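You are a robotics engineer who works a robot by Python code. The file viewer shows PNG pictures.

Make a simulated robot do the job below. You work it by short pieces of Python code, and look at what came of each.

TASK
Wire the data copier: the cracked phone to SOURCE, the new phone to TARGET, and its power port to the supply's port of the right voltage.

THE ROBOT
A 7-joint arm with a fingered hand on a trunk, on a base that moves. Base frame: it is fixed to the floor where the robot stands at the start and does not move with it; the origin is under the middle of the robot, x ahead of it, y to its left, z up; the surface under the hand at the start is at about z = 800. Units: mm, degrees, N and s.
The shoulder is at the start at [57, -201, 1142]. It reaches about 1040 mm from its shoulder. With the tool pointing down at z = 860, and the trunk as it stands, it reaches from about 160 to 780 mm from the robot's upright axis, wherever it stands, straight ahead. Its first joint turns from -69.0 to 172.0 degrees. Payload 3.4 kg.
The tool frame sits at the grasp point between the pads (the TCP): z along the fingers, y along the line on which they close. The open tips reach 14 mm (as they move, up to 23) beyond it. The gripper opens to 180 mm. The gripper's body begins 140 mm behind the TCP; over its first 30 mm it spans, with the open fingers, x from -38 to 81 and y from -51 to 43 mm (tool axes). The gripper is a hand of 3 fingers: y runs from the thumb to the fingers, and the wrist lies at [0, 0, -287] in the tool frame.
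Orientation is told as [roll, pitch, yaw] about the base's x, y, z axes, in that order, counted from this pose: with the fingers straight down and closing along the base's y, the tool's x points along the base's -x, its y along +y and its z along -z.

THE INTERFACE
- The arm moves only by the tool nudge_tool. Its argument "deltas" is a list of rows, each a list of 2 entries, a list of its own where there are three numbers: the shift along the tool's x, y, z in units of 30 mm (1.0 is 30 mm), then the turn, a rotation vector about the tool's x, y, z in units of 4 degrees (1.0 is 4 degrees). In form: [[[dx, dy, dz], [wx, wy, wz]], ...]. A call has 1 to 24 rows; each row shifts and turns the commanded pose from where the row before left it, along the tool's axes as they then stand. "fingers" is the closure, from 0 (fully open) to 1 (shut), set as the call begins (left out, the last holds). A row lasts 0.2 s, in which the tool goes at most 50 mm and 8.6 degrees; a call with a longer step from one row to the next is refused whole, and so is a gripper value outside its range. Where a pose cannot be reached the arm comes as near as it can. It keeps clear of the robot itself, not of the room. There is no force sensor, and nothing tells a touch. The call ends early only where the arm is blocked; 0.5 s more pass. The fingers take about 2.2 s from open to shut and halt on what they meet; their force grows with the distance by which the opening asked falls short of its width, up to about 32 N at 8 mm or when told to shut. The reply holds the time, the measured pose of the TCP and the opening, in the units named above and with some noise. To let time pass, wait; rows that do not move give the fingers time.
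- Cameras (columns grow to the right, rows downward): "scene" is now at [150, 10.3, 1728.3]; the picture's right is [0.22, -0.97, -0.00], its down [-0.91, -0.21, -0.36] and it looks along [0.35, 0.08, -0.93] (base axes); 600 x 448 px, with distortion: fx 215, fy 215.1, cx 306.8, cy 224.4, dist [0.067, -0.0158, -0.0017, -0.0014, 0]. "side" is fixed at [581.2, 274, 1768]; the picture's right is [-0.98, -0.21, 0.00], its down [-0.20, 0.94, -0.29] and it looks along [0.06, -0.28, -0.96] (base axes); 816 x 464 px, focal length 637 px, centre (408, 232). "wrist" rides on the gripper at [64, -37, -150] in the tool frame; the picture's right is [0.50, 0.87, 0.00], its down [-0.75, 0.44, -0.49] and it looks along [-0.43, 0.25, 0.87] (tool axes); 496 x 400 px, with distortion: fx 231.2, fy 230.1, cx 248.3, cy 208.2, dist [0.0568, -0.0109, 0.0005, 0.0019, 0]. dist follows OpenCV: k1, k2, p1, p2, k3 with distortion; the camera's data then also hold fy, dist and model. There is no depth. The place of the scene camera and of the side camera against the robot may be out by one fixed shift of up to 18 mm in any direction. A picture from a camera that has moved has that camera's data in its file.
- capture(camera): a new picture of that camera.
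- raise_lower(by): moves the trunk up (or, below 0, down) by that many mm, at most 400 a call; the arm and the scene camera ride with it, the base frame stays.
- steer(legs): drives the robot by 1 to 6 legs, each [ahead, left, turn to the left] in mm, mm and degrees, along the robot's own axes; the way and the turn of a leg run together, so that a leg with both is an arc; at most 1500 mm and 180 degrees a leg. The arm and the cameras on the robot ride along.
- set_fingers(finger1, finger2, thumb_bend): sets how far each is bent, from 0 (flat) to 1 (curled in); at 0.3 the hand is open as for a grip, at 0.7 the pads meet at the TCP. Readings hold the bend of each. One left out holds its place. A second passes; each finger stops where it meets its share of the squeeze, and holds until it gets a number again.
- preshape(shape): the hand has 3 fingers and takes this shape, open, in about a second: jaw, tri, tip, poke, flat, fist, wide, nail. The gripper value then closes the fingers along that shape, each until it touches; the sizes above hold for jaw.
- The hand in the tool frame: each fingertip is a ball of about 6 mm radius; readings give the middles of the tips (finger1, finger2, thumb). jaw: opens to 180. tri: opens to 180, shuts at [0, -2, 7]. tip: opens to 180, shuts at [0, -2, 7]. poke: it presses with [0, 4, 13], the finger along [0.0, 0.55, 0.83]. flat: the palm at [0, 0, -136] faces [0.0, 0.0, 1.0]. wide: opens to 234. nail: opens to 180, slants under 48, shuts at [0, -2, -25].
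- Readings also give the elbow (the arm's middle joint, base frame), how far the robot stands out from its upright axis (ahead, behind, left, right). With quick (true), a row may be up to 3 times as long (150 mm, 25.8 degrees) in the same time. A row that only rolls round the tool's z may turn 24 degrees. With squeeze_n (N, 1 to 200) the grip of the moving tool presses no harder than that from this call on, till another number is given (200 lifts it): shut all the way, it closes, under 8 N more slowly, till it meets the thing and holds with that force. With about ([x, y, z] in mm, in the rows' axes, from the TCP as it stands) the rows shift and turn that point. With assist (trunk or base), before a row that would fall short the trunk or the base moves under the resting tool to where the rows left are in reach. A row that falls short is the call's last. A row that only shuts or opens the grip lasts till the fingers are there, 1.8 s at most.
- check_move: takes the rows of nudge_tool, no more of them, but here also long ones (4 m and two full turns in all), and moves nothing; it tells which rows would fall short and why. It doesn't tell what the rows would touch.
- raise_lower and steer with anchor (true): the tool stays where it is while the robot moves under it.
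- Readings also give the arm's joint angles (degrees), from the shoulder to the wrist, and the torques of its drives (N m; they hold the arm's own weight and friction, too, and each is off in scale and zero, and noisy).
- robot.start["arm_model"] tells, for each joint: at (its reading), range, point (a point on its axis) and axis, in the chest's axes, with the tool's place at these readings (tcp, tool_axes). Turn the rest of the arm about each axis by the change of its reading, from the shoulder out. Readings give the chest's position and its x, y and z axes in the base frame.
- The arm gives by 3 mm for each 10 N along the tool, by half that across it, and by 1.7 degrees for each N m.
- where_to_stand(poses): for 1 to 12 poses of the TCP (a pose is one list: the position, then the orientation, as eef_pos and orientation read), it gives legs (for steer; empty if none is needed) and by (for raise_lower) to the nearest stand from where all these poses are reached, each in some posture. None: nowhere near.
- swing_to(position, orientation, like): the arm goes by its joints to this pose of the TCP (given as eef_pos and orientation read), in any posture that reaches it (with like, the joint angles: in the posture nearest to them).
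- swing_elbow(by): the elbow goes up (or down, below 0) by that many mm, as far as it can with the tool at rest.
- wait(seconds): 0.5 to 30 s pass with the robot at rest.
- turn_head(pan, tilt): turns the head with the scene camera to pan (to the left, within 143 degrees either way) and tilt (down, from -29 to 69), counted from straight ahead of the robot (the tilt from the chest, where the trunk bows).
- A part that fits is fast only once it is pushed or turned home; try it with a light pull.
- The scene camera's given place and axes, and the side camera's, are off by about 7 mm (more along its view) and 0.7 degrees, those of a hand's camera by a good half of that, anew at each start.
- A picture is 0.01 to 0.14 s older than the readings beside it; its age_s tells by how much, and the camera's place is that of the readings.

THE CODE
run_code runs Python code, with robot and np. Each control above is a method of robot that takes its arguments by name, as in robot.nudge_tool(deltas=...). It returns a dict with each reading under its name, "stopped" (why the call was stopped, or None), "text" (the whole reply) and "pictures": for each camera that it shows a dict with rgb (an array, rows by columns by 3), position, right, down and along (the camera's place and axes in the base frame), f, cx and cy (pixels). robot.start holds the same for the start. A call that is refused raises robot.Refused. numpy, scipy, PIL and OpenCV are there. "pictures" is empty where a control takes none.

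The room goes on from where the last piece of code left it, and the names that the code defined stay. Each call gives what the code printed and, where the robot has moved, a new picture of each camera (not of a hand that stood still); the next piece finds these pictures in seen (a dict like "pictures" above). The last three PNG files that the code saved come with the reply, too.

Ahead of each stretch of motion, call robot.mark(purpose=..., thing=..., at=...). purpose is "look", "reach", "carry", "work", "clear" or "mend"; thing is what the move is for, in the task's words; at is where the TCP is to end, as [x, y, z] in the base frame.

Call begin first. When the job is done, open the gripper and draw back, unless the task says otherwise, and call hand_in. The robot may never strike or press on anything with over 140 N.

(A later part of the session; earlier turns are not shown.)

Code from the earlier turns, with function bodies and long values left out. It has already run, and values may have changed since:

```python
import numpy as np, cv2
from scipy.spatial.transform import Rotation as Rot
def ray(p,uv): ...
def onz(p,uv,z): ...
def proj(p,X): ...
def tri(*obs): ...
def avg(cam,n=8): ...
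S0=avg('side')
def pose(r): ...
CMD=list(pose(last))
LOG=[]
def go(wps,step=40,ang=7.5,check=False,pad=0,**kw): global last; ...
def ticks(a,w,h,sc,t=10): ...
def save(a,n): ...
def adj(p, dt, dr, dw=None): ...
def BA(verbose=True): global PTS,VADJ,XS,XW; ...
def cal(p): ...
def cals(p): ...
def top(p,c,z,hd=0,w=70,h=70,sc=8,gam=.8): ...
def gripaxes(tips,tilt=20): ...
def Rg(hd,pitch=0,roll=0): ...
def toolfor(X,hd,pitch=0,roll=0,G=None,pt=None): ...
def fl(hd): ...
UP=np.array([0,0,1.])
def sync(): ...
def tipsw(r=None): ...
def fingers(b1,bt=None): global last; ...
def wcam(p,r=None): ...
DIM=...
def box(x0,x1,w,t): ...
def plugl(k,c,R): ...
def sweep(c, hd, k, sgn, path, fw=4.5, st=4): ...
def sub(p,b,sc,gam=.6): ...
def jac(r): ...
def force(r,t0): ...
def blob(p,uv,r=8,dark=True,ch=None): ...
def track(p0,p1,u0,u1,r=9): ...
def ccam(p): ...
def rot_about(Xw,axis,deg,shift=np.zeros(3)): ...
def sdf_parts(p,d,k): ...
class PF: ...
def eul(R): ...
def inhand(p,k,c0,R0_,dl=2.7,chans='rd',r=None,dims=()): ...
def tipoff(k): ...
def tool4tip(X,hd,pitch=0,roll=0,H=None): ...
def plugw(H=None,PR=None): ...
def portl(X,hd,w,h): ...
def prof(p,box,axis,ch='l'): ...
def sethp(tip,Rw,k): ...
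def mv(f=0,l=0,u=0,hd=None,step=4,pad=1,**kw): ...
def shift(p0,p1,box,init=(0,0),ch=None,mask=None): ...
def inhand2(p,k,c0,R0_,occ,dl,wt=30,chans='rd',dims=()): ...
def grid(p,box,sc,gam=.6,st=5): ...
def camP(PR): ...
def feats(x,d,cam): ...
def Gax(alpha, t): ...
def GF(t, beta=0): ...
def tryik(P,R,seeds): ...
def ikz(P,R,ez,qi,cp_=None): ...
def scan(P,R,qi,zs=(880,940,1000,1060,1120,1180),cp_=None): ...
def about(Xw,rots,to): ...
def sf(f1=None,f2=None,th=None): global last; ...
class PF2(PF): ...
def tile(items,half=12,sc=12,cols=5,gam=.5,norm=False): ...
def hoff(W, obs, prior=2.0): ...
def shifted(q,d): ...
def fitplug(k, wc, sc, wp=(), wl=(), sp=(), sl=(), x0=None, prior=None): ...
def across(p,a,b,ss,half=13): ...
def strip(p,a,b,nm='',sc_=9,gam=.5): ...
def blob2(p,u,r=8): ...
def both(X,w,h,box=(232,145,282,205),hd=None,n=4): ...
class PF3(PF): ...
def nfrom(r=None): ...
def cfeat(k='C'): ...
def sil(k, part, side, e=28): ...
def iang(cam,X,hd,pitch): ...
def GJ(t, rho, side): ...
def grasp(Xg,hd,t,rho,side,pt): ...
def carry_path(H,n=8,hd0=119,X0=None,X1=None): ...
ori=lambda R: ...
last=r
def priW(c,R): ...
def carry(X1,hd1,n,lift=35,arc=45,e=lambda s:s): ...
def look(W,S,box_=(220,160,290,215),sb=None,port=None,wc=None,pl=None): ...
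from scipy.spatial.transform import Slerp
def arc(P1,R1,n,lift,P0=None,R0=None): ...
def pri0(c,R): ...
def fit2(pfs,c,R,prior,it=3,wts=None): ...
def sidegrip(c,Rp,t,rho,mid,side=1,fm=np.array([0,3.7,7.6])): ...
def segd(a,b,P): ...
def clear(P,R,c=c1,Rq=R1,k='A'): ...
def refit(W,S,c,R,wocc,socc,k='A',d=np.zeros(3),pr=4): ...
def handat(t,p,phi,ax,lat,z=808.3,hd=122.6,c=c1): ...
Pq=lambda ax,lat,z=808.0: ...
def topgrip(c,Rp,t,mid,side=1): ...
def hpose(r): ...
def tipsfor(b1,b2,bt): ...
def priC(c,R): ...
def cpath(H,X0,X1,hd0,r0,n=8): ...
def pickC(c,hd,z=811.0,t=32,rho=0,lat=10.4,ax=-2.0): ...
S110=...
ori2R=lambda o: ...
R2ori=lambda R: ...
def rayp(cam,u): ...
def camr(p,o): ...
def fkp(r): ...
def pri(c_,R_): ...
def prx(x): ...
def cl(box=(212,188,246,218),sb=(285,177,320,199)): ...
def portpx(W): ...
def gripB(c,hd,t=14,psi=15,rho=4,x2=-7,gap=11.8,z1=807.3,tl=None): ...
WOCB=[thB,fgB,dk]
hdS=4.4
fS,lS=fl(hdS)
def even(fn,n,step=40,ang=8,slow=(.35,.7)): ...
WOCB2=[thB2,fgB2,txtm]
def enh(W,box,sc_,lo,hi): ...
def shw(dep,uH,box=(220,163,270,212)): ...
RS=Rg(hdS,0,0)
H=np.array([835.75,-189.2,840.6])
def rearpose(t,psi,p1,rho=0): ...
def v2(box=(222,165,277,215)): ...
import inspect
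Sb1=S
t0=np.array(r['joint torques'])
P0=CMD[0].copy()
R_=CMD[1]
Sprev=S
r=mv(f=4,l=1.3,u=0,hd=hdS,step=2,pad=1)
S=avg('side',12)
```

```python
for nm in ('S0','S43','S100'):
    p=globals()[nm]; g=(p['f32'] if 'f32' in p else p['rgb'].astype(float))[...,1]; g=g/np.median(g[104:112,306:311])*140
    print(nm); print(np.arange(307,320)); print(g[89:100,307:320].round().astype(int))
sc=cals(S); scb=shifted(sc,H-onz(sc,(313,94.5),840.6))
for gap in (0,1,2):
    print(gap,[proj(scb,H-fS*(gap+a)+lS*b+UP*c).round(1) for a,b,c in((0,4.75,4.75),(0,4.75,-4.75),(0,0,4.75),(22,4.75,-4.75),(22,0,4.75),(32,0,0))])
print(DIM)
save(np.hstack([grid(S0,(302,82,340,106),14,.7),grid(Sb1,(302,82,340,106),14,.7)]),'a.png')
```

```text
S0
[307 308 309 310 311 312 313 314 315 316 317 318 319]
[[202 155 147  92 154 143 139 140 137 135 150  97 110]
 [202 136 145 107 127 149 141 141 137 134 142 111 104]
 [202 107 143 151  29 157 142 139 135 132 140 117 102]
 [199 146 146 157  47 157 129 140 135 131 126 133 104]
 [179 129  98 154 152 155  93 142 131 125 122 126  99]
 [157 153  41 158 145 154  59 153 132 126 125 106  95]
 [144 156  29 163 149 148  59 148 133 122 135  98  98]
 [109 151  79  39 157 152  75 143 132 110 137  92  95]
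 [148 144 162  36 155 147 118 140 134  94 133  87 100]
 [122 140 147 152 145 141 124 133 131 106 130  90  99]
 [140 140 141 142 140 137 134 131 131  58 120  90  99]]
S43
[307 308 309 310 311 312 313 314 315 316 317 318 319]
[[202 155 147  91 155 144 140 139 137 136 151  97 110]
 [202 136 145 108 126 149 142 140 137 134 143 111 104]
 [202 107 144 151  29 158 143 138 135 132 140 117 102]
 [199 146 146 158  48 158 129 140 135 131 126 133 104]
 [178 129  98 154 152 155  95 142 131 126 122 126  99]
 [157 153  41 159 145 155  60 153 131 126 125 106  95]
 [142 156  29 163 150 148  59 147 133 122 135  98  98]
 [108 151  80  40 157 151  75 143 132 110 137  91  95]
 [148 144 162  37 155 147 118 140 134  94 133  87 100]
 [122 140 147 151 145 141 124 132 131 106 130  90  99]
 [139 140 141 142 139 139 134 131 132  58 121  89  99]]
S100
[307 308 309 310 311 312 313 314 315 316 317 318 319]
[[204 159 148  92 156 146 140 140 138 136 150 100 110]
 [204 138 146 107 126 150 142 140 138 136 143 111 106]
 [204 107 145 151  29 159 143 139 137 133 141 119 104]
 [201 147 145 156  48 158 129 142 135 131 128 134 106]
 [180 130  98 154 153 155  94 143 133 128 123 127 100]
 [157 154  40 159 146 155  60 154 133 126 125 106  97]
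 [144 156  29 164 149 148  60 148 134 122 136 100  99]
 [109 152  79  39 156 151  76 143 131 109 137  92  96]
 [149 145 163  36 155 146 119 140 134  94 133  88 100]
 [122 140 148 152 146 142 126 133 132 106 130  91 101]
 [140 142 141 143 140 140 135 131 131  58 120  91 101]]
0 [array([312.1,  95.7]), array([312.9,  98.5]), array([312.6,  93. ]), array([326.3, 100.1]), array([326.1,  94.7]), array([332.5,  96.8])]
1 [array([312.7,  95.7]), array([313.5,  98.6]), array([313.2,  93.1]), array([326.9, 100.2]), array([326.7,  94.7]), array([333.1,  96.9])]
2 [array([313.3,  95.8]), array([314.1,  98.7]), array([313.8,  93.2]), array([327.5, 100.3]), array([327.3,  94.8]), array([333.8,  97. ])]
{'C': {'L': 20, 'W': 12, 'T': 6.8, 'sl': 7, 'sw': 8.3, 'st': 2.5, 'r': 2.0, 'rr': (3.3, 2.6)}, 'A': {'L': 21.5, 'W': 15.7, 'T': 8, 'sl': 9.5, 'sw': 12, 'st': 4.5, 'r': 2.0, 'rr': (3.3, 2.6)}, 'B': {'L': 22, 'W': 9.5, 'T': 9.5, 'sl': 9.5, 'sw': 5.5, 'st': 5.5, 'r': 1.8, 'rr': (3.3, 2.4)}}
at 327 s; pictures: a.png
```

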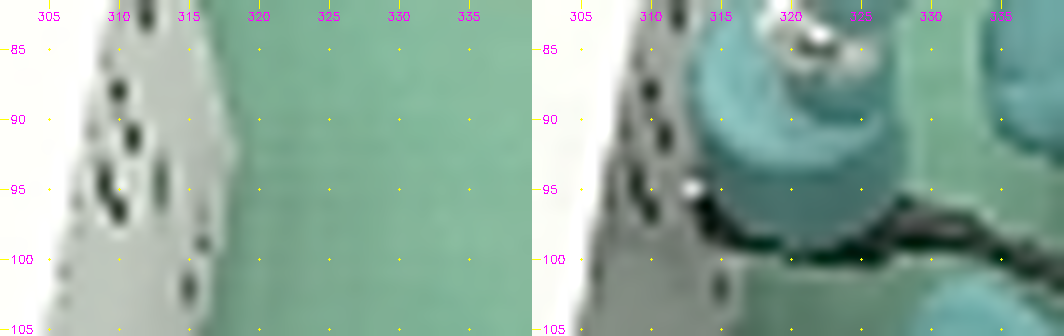

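```python
bs=[(268,283,298,303),(260,326,290,346),(248,398,278,418),(290,178,320,198)]
save(np.vstack([np.hstack([grid(S0,b,16,.9),grid(S,b,16,.9)]) for b in bs]),'a.png')
```

```text
at 327 s; pictures: a.png
```

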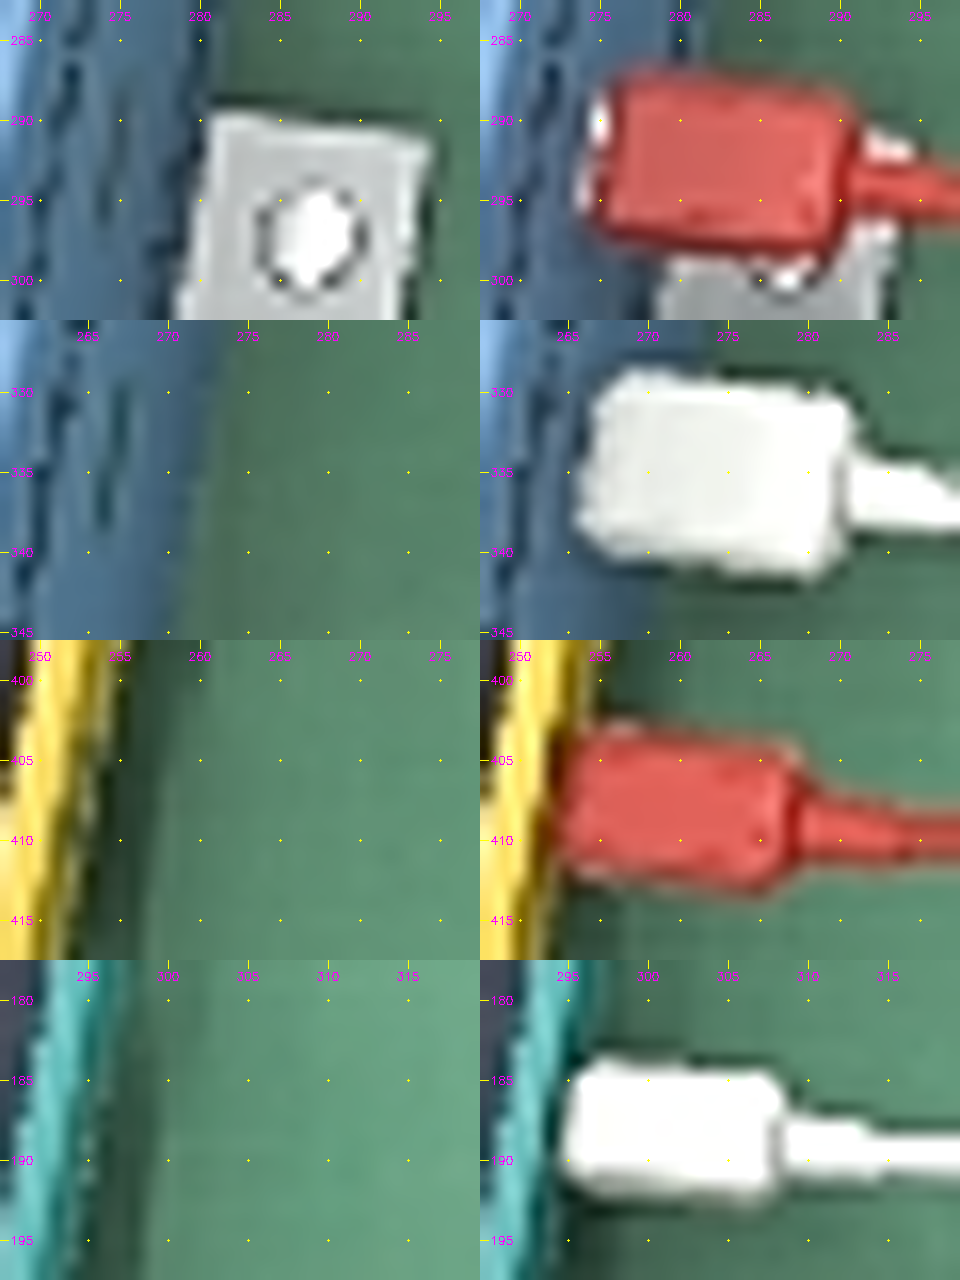

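```python
S20=S
r=mv(f=0,l=2.2,u=-0.3,hd=hdS,step=1.2,pad=1)
print((tipsw()-(H-12.5*fS))@RS, force(r,t0))
W=avg('wrist'); S=avg('side',12); v2()
g=S['f32'][...,1]; g=g/np.median(g[104:112,306:311])*140; print(g[92:102,309:332].round().astype(int))
```

```text
t 328.3 pos [811.6, -185.9, 857.8] ori [27.3, -40.2, -35.2] w 2.0 stop None
 tips [[6.5, 3.1, 7.9], [-10.4, 6.1, 7.0], [0.0, -13.2, 9.2]] q [89.2, 74.3, -89.6, 89.9, -107.6, 36.9, 139.0] tq [12.3, -2.87, 10.76, 3.62, 1.6, -0.85, -0.16] cmd [ 813.6 -181.8  851.9] [ 27.5 -39.8 -34.7]
[[-8.3  10.92  8.73]
 [ 2.    5.32 21.3 ]
 [-9.04 -6.5   6.33]] (array([-1.5, -6.7,  3.6]), array([ 0.6, -0.2,  0.1,  0.6, -0.2,  0. ,  0.1]))
[[150 151 153 148 124  87  88  87  85  96 149 127 113 127 150 148 130 118 114 110 106 103 101]
 [ 78  88  80  81  80  82  84  83  82  97  90 128  99 110 106 109 113 105 105 100  94  88  80]
 [ 71  82  87  85  83  81  82  81  80  88  33  31  70  81  75  90  91  83  96  87  80  72  63]
 [ 68  77  83  83  82  80  81  78  86  57  27  34  32  51  92  72  82  75  69  75  70  59 105]
 [ 63  72  80  81  80  79  84  70  71  72  59 141 150 160 144  31  24  38  58  84 103 128 125]
 [ 70  62  65  72  76  91  52  11  13  31 179 160 172 174 173 186  77  26  30  53 113 123 122]
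 [134  84  95 102  97   9  15   6  16 140 147 138 155 157 162 176 165 136  65  30  41  27  46]
 [ 98 105 115 109 115  40  10  13  65 126 140 161 165 162 161 158 179 154 159  62  41  66  58]
 [ 95 100 109 109 120 122 139 140 119 131 153 157 163 165 165 160 158 161 162 180  94  20  42]
 [115 109 105 108 111 135 122 110 119 132 147 152 162 165 165 163 163 161 176 188 189  94  33]]
at 328 s; pictures: scene, wrist, side, a.png, c.png
```

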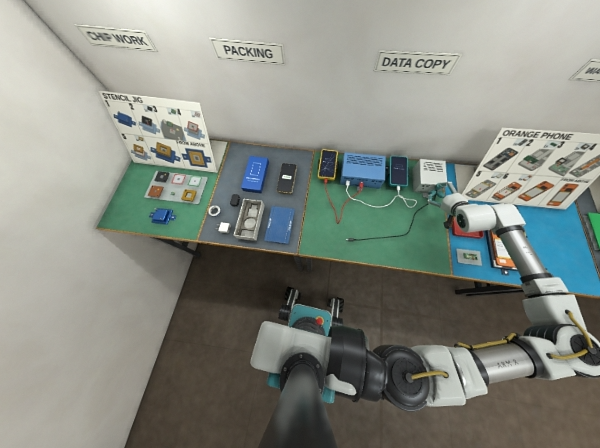

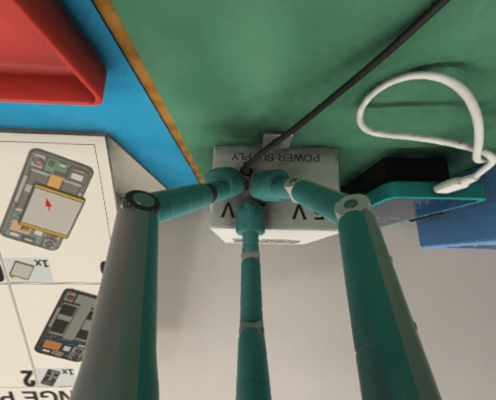

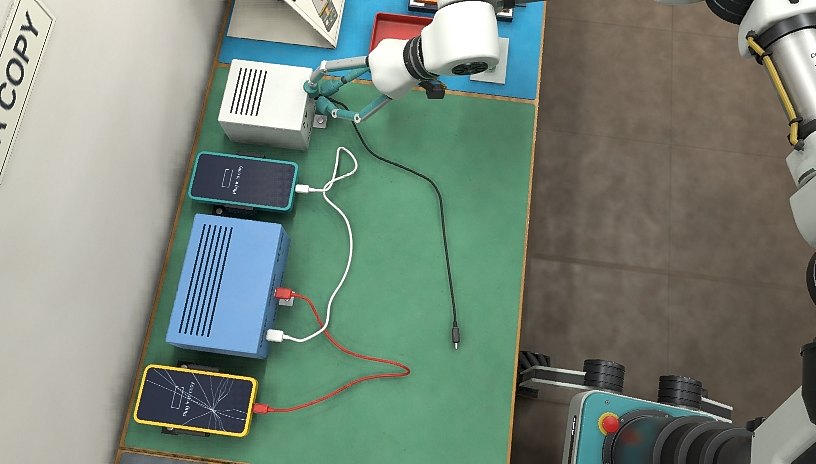

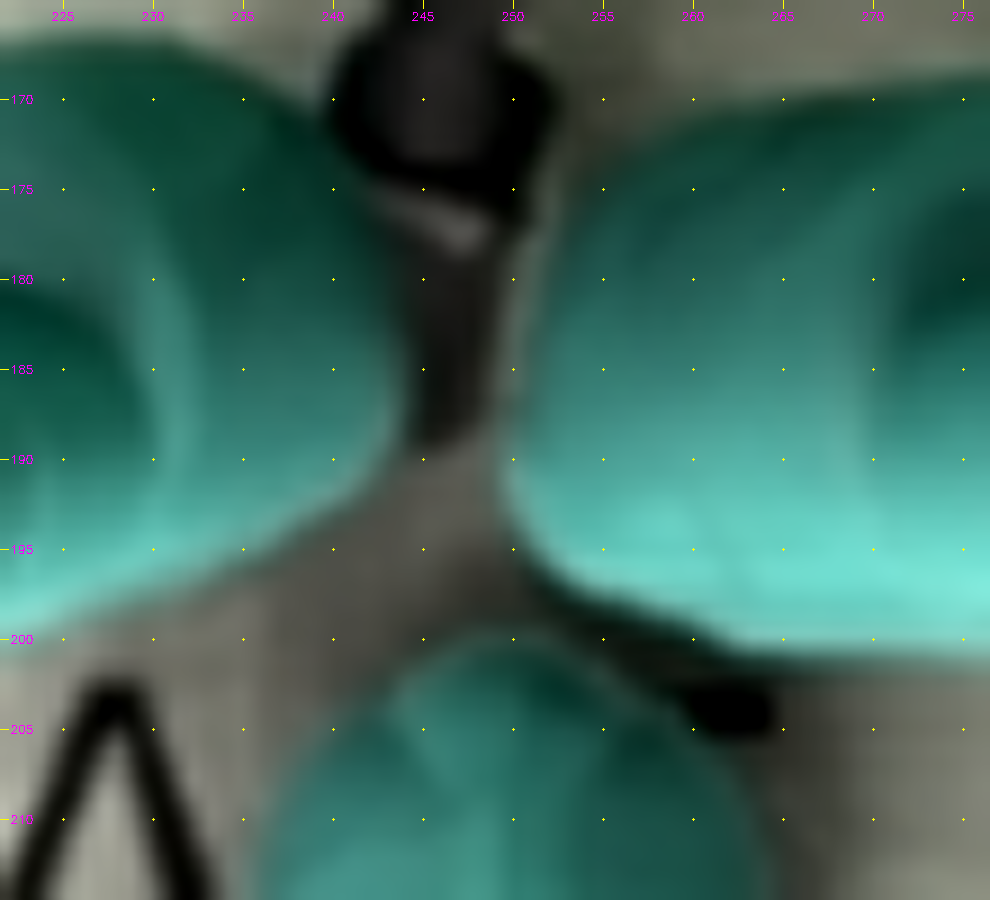

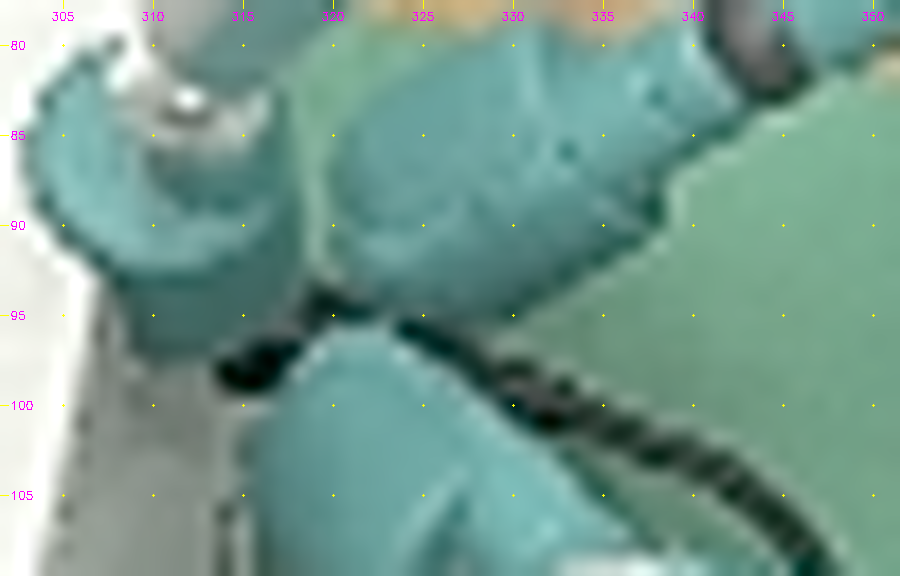

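```python
print(list(last.keys()))
def tt(r): return r.get('time',r.get('t'))
for r in LOG[-38:-12]:
    P,R=pose(r); T=(tipsw(r)-H)@RS
    print(round(tt(r),1),np.round(P,1),r['orientation'],r['bend'],'|',T.round(1).tolist(),np.round(r['joint torques'],1).tolist())
S=avg('side',16); S120=S
save(grid(S,(436,312,476,358),20,.8),'a.png')
```

```text
['stopped', 'text', 'clock', 'eef_pos', 'orientation', 'grip_width', 'shape', 'bend', 'fingertips', 'joint angles', 'joint torques', 'elbow', "joints allow a turn about the tool's z of", 'trunk travel left (down, up)', 'robot x, y, heading', 'stands out', 'chest position', 'chest axes', 'head pan, tilt', 'pictures']
Traceback (most recent call last):
  File "code297", line 5, in <module>
    print(round(tt(r),1),np.round(P,1),r['orientation'],r['bend'],'|',T.round(1).tolist(),np.round(r['joint torques'],1).tolist())
          ~~~~~^^^^^^^^^
TypeError: type NoneType doesn't define __round__ method
at 328 s; pictures: none, as the robot has not moved
```

```python
for r in LOG[-38:-12]:
    P,R=pose(r); T=(tipsw(r)-H)@RS
    print(r['clock'],r['orientation'],r['bend'],'|',T.round(1).tolist(),np.round(r['joint torques'],1).tolist())
S=avg('side',16); S120=S
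save(grid(S,(436,312,476,358),20,.8),'a.png')
```

```text
275.0 [-0.5, -11.8, 14.5] [0.69, 0.68, 0.67] | [[-30.1, 176.8, -1.5], [-18.0, 176.6, 1.5], [-22.6, 156.9, 1.3]] [24.3, -1.1, 13.2, -2.1, -0.2, -1.8, -0.3]
276.1 [-0.7, -11.7, 21.2] [0.69, 0.7, 0.67] | [[-32.7, 166.3, -0.9], [-20.4, 170.4, 2.2], [-19.2, 150.0, 0.5]] [23.5, -1.1, 13.2, -1.7, 0.4, -1.7, -0.3]
277.0 [-0.6, -11.4, 21.4] [0.68, 0.69, 0.67] | [[-30.1, 167.9, -1.8], [-17.1, 170.2, 2.3], [-17.4, 149.9, -0.2]] [26.1, -2.7, 14.4, -2.8, -0.2, -3.1, -0.3]
278.2 [-0.5, -11.5, 21.4] [0.67, 0.7, 0.66] | [[-28.7, 166.9, -1.9], [-12.6, 170.9, 2.5], [-11.2, 148.8, 1.5]] [25.3, 0.2, 13.2, -3.2, -1.0, -2.8, -0.3]
279.3 [-0.5, -11.3, 21.3] [0.66, 0.7, 0.67] | [[-29.9, 167.6, -2.4], [-12.6, 170.2, 2.3], [-11.0, 150.3, 1.2]] [26.1, -1.8, 13.9, -3.0, -0.8, -4.0, -0.4]
280.4 [-0.7, -11.8, 21.4] [0.68, 0.69, 0.67] | [[-27.4, 168.2, -0.9], [-11.2, 172.2, 3.0], [-13.2, 150.6, 2.2]] [23.0, 1.1, 11.3, -1.4, -0.1, -0.6, -0.2]
281.8 [-0.6, -11.7, 21.4] [0.69, 0.69, 0.59] | [[-26.7, 166.9, -0.3], [-12.6, 172.5, 2.6], [-9.5, 136.2, 1.5]] [23.5, 1.4, 11.8, -3.3, -0.8, -1.2, -0.3]
285.7 [-2.6, -16.0, 113.0] [0.69, 0.69, 0.6] | [[-241.3, 335.1, -4.6], [-246.0, 348.3, -0.9], [-212.7, 352.5, -0.2]] [17.7, 0.8, 11.8, 0.6, 0.9, -0.1, -0.2]
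287.0 [0.4, -14.8, 119.5] [0.69, 0.69, 0.6] | [[-241.1, 334.5, -33.8], [-247.3, 347.2, -30.4], [-214.9, 355.7, -31.2]] [18.5, -0.1, 11.6, 0.5, 0.8, -0.2, -0.2]
287.8 [0.4, -14.8, 119.5] [0.69, 0.69, 0.6] | [[-238.4, 333.2, -34.8], [-244.2, 347.1, -31.6], [-211.7, 355.6, -32.4]] [18.6, 0.8, 11.7, 0.7, 0.9, -0.1, -0.2]
289.2 [0.4, -14.8, 119.5] [0.7, 0.69, 0.68] | [[-238.9, 335.3, -33.1], [-244.2, 345.5, -30.3], [-225.5, 348.6, -32.5]] [18.9, 0.5, 11.8, 0.4, 1.0, -0.1, -0.2]
293.9 [4.1, -15.9, 15.8] [0.7, 0.69, 0.67] | [[-67.2, 1.6, 2.2], [-57.0, 4.3, 4.3], [-58.2, -13.1, 1.2]] [18.2, -0.1, 11.2, -0.6, 0.8, -0.3, -0.2]
295.1 [4.2, -16.4, 14.3] [0.7, 0.69, 0.67] | [[-41.8, 3.2, 3.9], [-31.5, 5.7, 6.1], [-33.2, -11.7, 3.0]] [19.7, -0.1, 10.9, -0.5, 0.8, -0.3, -0.3]
296.1 [4.2, -16.3, 14.3] [0.7, 0.7, 0.67] | [[-38.6, 3.3, 0.6], [-27.7, 5.8, 3.8], [-29.4, -11.6, 0.7]] [21.1, -1.2, 11.8, -0.6, 1.0, -1.0, -0.3]
297.1 [4.3, -16.1, 14.2] [0.7, 0.7, 0.67] | [[-39.0, 2.0, -0.9], [-26.8, 5.8, 1.7], [-27.6, -12.6, -0.5]] [22.7, -3.8, 13.1, -0.4, 1.3, -2.8, -0.4]
298.5 [4.0, -16.1, 14.4] [0.68, 0.71, 0.67] | [[-31.8, 6.2, 0.4], [-21.1, 7.4, 4.4], [-19.4, -11.6, 1.8]] [24.0, -3.0, 14.2, -0.9, 1.0, -4.2, -0.1]
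299.7 [3.9, -16.1, 14.3] [0.69, 0.71, 0.68] | [[-30.4, 7.0, -0.7], [-22.1, 7.7, 3.8], [-19.8, -11.0, 1.0]] [25.3, -5.8, 15.4, 1.1, 2.3, -3.8, -0.1]
300.5 [4.1, -16.6, 14.3] [0.69, 0.7, 0.68] | [[-31.7, 8.0, 1.0], [-22.5, 9.8, 4.6], [-23.5, -9.0, 0.6]] [21.1, -1.2, 12.2, 0.9, 1.7, -0.7, -0.1]
301.9 [4.3, -16.8, 14.3] [0.68, 0.7, 0.59] | [[-33.7, 10.4, 3.5], [-20.2, 8.0, 8.4], [-18.8, -27.0, 3.9]] [18.4, -0.2, 9.8, -1.2, 0.3, -0.6, -0.2]
305.3 [27.0, -39.7, -34.7] [0.68, 0.68, 0.6] | [[-35.5, 11.6, 0.5], [-23.3, 3.8, 14.0], [-41.6, -22.8, -5.0]] [14.4, 2.7, 12.6, -0.1, 0.8, -0.4, -0.3]
305.8 [27.1, -39.7, -34.7] [0.68, 0.68, 0.6] | [[-32.7, 9.6, -1.2], [-20.5, 1.8, 12.3], [-38.8, -24.8, -6.7]] [13.8, 2.9, 12.0, -0.3, 0.7, -0.5, -0.3]
307.2 [27.0, -39.6, -34.7] [0.69, 0.66, 0.69] | [[-33.0, 7.9, -0.9], [-21.2, -0.1, 12.6], [-33.8, -10.0, -3.3]] [15.8, 1.9, 13.6, 0.8, 0.7, -1.3, -0.2]
308.9 [26.7, -39.6, -34.6] [0.68, 0.66, 0.7] | [[-23.6, 5.9, -6.6], [-8.9, -1.3, 11.6], [-21.5, -7.1, -3.2]] [17.7, -0.6, 15.4, 1.4, 1.1, -2.1, -0.2]
310.4 [27.1, -39.6, -34.7] [0.67, 0.67, 0.62] | [[-23.9, 11.0, -5.3], [-8.6, 1.5, 12.4], [-26.3, -17.3, -6.3]] [15.1, 3.9, 12.9, -0.3, 0.4, -0.7, -0.2]
311.7 [27.1, -39.6, -34.7] [0.66, 0.67, 0.62] | [[-33.9, 13.2, -0.1], [-20.6, 1.5, 16.7], [-37.0, -17.9, -0.2]] [14.7, 3.4, 12.6, 0.4, 0.6, -0.4, -0.2]
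312.3 [27.2, -39.6, -34.7] [0.66, 0.67, 0.62] | [[-36.2, 12.2, -0.0], [-22.9, 0.6, 16.8], [-39.2, -18.8, -0.1]] [13.8, 3.6, 12.5, 0.3, 0.6, -0.4, -0.2]
at 328 s; pictures: a.png
```

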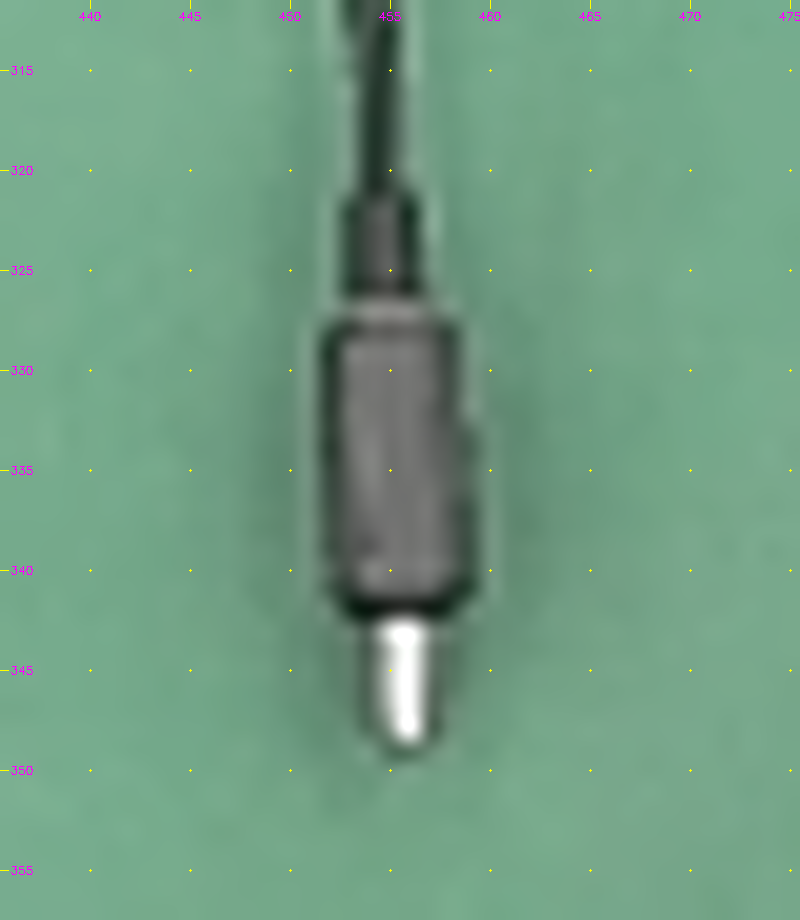

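```python
import types
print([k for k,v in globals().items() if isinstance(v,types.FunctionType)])
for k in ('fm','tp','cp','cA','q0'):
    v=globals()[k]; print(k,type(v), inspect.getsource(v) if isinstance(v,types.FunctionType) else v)
print(PTS)
save(np.hstack([grid(S,(290,50,410,135),8,.8,10)]),'a.png')
W=avg('wrist'); save(grid(W,(110,150,400,400),4,.8,10),'b.png')
```

```text
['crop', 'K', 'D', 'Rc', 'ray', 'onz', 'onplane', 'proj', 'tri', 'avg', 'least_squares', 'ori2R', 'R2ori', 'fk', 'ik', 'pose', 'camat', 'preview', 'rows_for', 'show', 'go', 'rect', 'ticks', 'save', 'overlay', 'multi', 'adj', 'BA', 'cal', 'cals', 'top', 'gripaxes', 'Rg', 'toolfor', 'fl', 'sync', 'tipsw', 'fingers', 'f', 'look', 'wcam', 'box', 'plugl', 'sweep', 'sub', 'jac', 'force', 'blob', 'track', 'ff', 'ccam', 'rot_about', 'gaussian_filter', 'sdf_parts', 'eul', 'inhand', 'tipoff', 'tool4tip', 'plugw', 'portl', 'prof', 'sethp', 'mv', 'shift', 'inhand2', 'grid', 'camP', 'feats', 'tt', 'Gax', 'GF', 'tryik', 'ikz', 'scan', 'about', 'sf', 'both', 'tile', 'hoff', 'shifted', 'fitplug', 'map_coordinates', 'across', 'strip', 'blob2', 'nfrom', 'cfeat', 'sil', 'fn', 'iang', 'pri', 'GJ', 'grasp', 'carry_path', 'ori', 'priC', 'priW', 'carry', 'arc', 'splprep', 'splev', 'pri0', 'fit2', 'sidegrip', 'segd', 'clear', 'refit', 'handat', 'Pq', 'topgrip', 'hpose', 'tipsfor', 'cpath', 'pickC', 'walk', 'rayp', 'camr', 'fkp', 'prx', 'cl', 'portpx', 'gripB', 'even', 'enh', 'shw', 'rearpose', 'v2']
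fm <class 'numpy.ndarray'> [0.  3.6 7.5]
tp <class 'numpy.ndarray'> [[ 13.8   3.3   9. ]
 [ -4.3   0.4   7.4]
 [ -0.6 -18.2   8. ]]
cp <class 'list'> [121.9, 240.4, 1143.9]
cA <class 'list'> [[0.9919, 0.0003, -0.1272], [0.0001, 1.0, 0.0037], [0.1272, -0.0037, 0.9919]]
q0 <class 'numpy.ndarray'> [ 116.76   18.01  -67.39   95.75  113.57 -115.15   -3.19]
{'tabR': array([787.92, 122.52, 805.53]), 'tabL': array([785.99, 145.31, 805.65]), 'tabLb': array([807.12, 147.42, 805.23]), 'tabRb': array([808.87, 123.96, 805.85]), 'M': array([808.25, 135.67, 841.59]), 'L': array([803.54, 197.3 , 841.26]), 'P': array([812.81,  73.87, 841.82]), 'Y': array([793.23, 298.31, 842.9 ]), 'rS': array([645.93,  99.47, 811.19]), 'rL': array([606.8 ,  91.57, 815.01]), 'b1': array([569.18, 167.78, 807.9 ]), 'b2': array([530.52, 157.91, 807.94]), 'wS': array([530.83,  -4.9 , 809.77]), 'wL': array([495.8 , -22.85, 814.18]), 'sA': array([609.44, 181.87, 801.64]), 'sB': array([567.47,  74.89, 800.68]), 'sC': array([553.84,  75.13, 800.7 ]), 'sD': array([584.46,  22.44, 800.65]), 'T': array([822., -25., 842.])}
at 328 s; pictures: a.png, b.png
```

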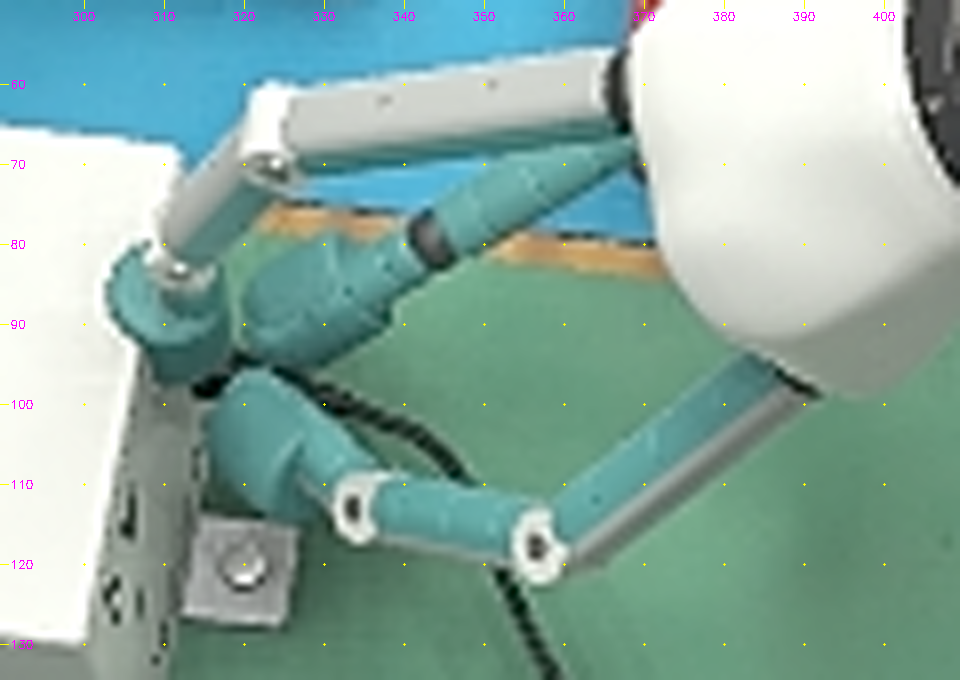

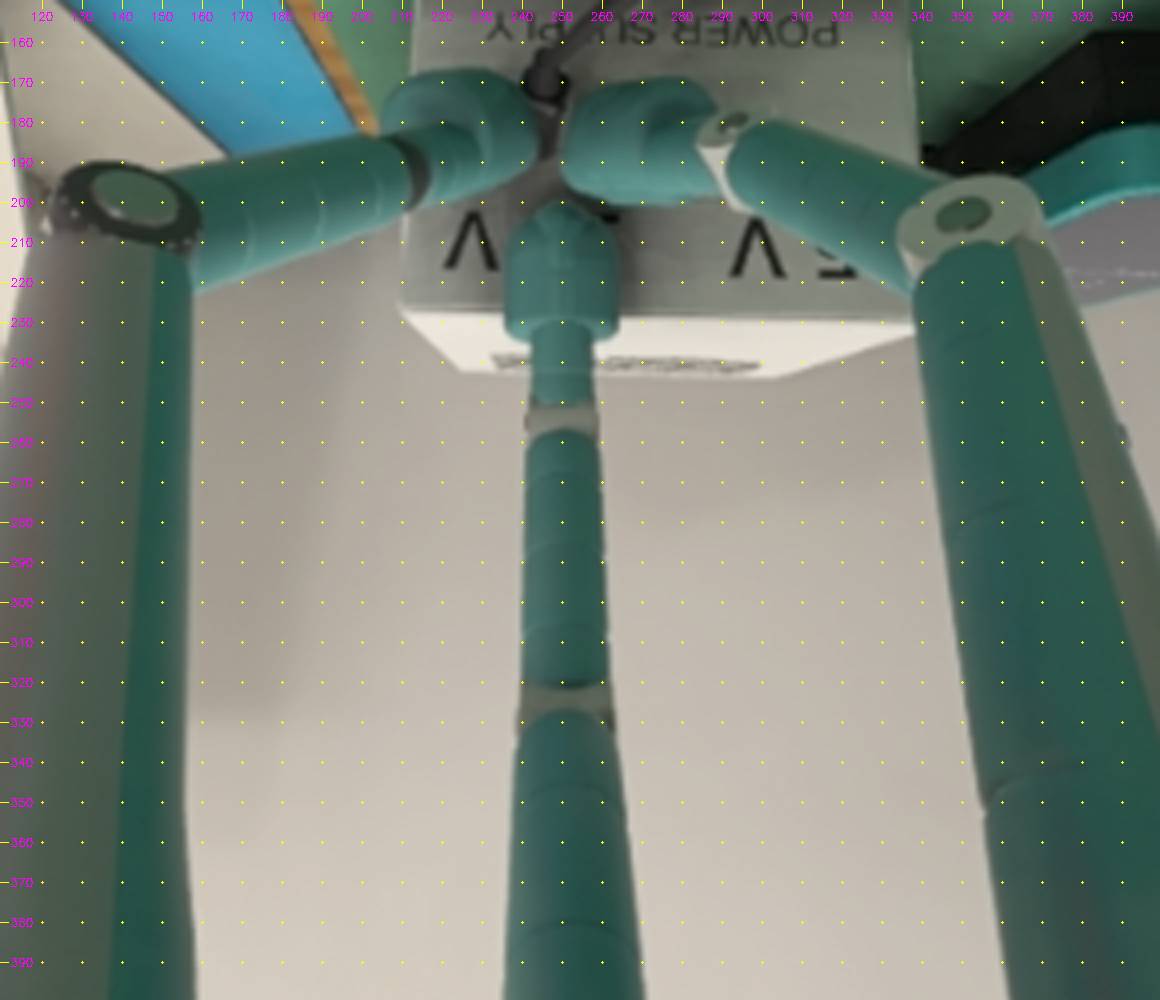

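```python
wc=camr(last['eef_pos'],last['orientation']); sc=cals(S); scb=shifted(sc,H-onz(sc,(313,94.5),840.6))
P,R=pose(last)
for nm,uw,us in (('f1 dip',(292,190),(334,113)),('f1 pip',(353,215),(356.5,117.5)),('f2 dip',(250,254),(312,81)),('f2 pip',(250,323),(323,66)),('th dip',(213,192),(343,79))):
    X,e=tri((wc,uw),(scb,us)); print(nm,((X-P)@R).round(1),np.round(e,1))
print(last['fingertips'])
for u in ((210,227.5),(338,231)): 
    o,d=ray(wc,u); X=o+d*((H-o)@fS)/(d@fS); print(X)
```

```text
f1 dip [ 25.2  19.2 -12.7] [1.7 1.7]
f1 pip [ 41.3  30.7 -61.4] [0.5 0.5]
f2 dip [-35.3  21.4 -16.8] [1.3 1.3]
f2 pip [-50.9  28.7 -63.2] [0.1 0.1]
th dip [ -1.7 -28.7 -20.9] [1. 1.]
[[6.5, 3.1, 7.9], [-10.4, 6.1, 7.0], [0.0, -13.2, 9.2]]
[ 837.9  -217.13  878.83]
[ 829.76 -111.42  879.12]
at 328 s; pictures: none, as the robot has not moved
```

```python
print(WOCB,WOCB2)
sc=cals(S)
a=onz(sc,(454.7,321),805.8); b=onz(sc,(455.8,349.3),805.8); print(a,b,np.degrees(np.arctan2(*(b-a)[1::-1])),np.linalg.norm(b-a), onz(sc,(455.25,334.9),805.8))
for r in LOG[-31:-26]: print(r['clock'],r['eef_pos'],r['orientation'],r['joint angles'],r['fingertips'])
print(last['joint angles'])
```

```text
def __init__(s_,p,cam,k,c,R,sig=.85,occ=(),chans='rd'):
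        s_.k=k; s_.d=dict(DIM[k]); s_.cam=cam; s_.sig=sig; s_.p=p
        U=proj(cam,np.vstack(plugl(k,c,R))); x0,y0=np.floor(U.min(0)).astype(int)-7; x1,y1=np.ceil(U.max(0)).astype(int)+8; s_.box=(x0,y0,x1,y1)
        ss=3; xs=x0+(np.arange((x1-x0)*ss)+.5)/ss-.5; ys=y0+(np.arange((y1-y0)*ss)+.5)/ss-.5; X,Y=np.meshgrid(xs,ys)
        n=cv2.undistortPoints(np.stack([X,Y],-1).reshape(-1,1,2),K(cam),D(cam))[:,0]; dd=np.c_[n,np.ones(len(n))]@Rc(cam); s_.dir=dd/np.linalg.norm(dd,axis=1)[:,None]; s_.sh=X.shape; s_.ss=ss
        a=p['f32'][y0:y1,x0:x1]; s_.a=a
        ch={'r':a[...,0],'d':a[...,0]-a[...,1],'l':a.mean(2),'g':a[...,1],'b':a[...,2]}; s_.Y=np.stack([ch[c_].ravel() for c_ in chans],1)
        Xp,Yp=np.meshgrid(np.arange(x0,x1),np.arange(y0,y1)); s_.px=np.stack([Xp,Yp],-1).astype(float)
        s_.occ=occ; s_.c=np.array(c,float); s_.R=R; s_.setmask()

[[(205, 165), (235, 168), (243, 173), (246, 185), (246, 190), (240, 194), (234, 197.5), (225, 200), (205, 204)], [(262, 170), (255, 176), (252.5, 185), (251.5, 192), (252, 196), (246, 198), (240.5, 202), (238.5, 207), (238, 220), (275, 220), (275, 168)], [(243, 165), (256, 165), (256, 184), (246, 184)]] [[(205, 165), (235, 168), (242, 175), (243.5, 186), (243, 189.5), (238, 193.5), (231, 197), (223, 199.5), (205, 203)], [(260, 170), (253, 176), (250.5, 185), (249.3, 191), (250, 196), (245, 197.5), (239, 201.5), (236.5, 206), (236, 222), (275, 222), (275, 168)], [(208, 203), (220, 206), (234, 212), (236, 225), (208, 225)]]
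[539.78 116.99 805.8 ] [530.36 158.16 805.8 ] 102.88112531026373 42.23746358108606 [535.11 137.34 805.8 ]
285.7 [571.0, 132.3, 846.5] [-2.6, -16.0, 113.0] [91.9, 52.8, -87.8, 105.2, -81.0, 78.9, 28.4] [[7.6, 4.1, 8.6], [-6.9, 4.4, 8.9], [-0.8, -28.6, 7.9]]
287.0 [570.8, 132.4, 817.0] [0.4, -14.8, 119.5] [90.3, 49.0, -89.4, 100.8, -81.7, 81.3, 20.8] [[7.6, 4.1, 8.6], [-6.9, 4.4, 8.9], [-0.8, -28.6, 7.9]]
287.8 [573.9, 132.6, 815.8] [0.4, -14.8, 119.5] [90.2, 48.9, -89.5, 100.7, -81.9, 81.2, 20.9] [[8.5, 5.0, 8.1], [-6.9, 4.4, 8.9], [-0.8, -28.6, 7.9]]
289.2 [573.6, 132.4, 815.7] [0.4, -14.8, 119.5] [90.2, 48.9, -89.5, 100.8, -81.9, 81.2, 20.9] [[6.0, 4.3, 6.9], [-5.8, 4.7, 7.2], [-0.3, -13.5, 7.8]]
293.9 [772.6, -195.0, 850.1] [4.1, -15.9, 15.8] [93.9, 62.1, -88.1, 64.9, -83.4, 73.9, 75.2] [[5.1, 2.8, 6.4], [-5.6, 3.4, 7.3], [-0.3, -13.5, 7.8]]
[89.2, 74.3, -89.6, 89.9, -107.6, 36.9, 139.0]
at 328 s; pictures: none, as the robot has not moved
```

```python
pr=lambda c,R:np.array([(c[2]-805.8)/.05,eul(R)[1]/.3,eul(R)[2]/.3])
pf=PF3(S,sc,'B',np.array([535.1,137.4,805.8]),Rg(103.5),chans='rg'); c2,R2=fit2([pf],pf.c,pf.R,pr)
Sx=S110
save(grid(Sx,(410,310,475,365),14,.8),'a.png')
pf=PF3(Sx,cals(Sx),'B',np.array([574.5,147,805.8]),Rg(104.5),chans='rg'); c1_,R1_=fit2([pf],pf.c,pf.R,pr)
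for r in LOG[-30:-27]: print(r['clock'],((tipsw(r)-c1_)@R1_).round(1).tolist())
```

```text
[535.23 137.23 805.83] [104.08  -0.92   1.01]
[574.2  146.99 805.8 ] [104.16  -0.54  -0.13]
287.0 [[-19.4, 9.5, 0.8], [-5.9, 13.5, 4.4], [-3.1, -19.9, 3.5]]
287.8 [[-21.2, 7.1, -0.2], [-6.5, 10.5, 3.1], [-3.6, -23.0, 2.3]]
289.2 [[-19.1, 7.3, 1.6], [-8.1, 10.7, 4.4], [-8.2, -8.2, 2.2]]
at 328 s; pictures: a.png
```

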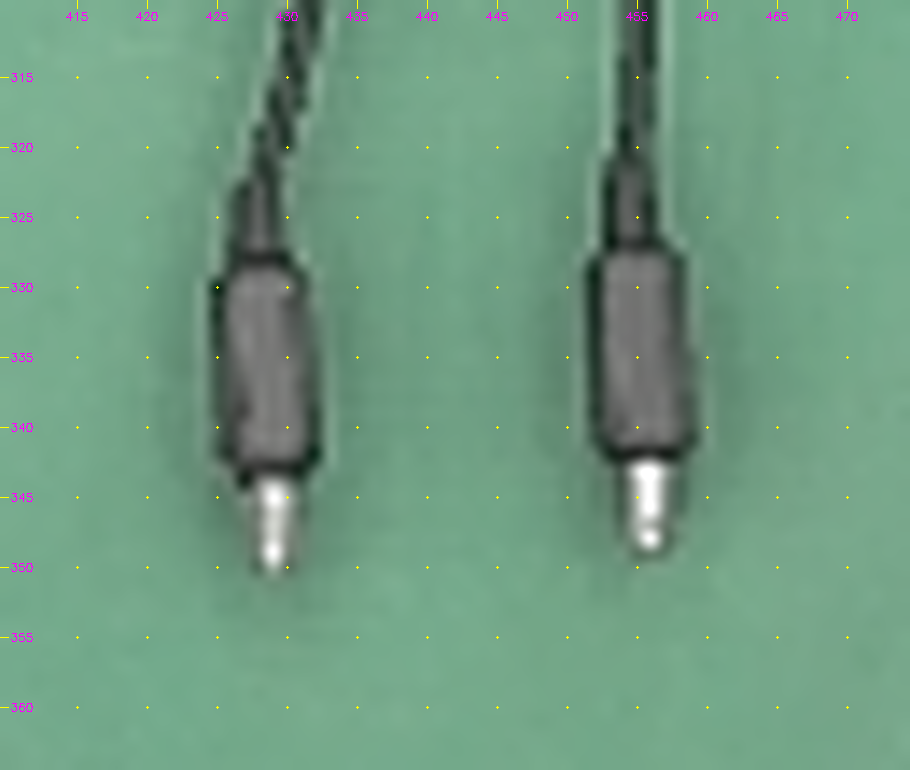

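```python
from scipy.interpolate import PchipInterpolator
print(gripB(c1_,104.16)[0],R2ori(gripB(c1_,104.16)[1]))
f2_,l2_=fl(104.1)
Pg=np.array([573.7,132.5,815.7])+np.r_[(c2-c1_)[:2],0]; Rgp=ori2R([0.4,-14.8,119.5])
print(Pg)
Ppre=Pg+4*l2_+14*UP
P0,R0=CMD[0].copy(),CMD[1].copy()
ks=[0,.10,.22,.55,.85,1]
pts=np.array([P0,P0-22*fS+8*UP-3*lS,P0-60*fS+35*UP+12*lS,[630,-30,905],Ppre+np.array([6,-12,38]),Ppre])
pp=PchipInterpolator(ks,pts); sl=Slerp([0,1],Rot.from_matrix([R0,Rgp])); ss_=PchipInterpolator([0,.08,.2,.88,1],[0,0,.08,.98,1])
fn=lambda s:(pp(s),sl(float(np.clip(ss_(s),0,1))).as_matrix())
wp=even(fn,24,step=45,ang=8.4)
print(np.degrees(Rot.from_matrix(R0.T@Rgp).magnitude()))
go(wp,step=49,ang=8.5,check=True)
```

```text
[571.85 131.6  816.3 ] [  0.16 -14.55 119.63]
[534.72 122.74 815.7 ]
rows needed 17.925797711428338 per row 0.811122068390425
143.10141949958074
24 every row is in reach
fingertips at the last pose, as now bent (base frame): [[531.0, 117.0, 823.0], [520.0, 130.0, 827.0], [542.0, 131.0, 822.0]]
at 328 s; pictures: scene, wrist, side
```

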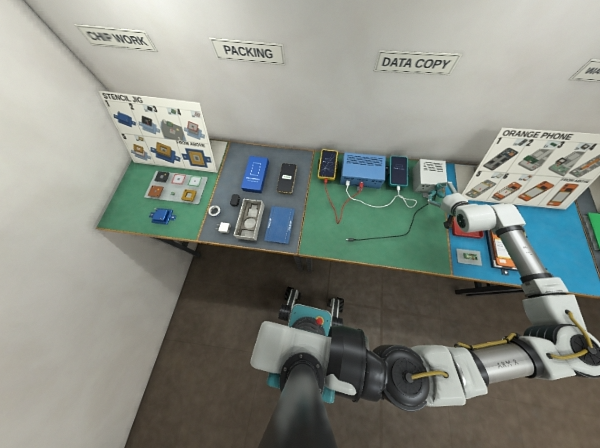

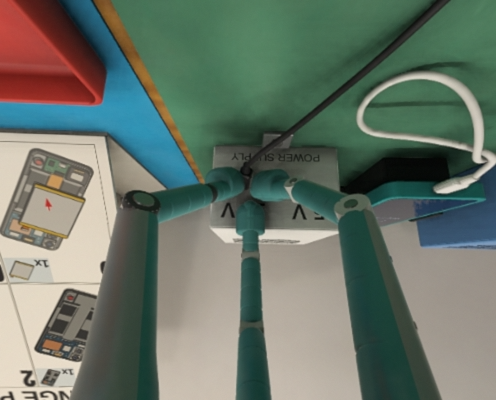

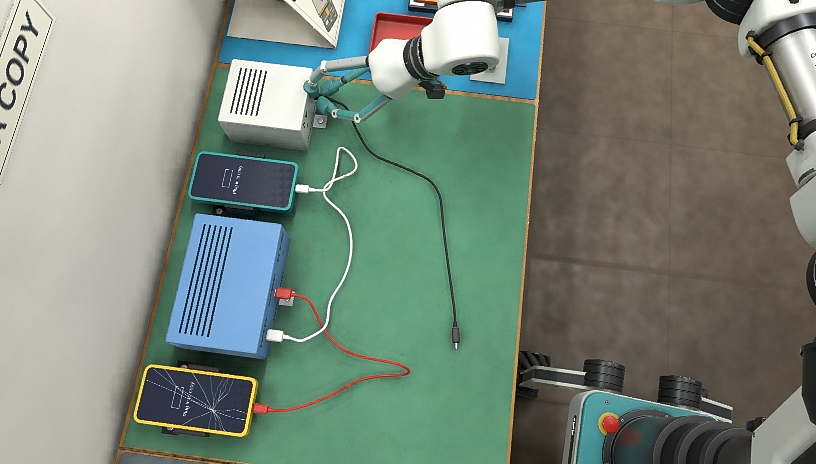

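```python
robot.mark(purpose="clear",thing="power plug in the supply's 12 V port",at=list(map(float,CMD[0])))
sf(.695,.69,.60)
robot.mark(purpose="reach",thing="free end of the power cord",at=list(map(float,Pg)))
wp=even(fn,22,step=45,ang=8.4)
r=go(wp,step=49,ang=8.5,squeeze_n=20)
W=avg('wrist'); S=avg('side',12)
save(grid(S,(302,78,352,110),18,.7),'c.png')
wc=ccam(W); u=proj(wc,c2).round().astype(int); print(u)
look(W,S,(u[0]-35,u[1]-35,u[0]+35,u[1]+30),sb=(430,305,485,355),pl=plugl('B',c2,R2)); 
save(grid(S,(302,78,352,110),18,.7),'b.png')
```

```text
bend [0.69, 0.69, 0.59] tips [[8.9, 4.3, 7.0], [-7.4, 5.3, 6.4], [0.1, -30.9, 6.6]] pos [813.2, -182.7, 854.5] [27.6, -39.9, -35.0] None
rows needed 17.925797711428338 per row 0.8918307319118597
t 335.0 pos [530.6, 123.1, 831.0] ori [0.4, -14.8, 119.5] w 19.2 stop None
 tips [[8.9, 4.3, 7.0], [-7.4, 5.3, 6.4], [-0.6, -29.1, 6.2]] q [91.9, 53.8, -89.8, 109.3, -81.0, 81.3, 24.8] tq [17.13, 0.78, 11.47, 0.63, 0.95, -0.13, -0.25] cmd [530.8 121.8 829.7] [  0.4 -14.8 119.5]
[236 181]
at 335 s; pictures: scene, wrist, side, a.png, c.png, b.png
```

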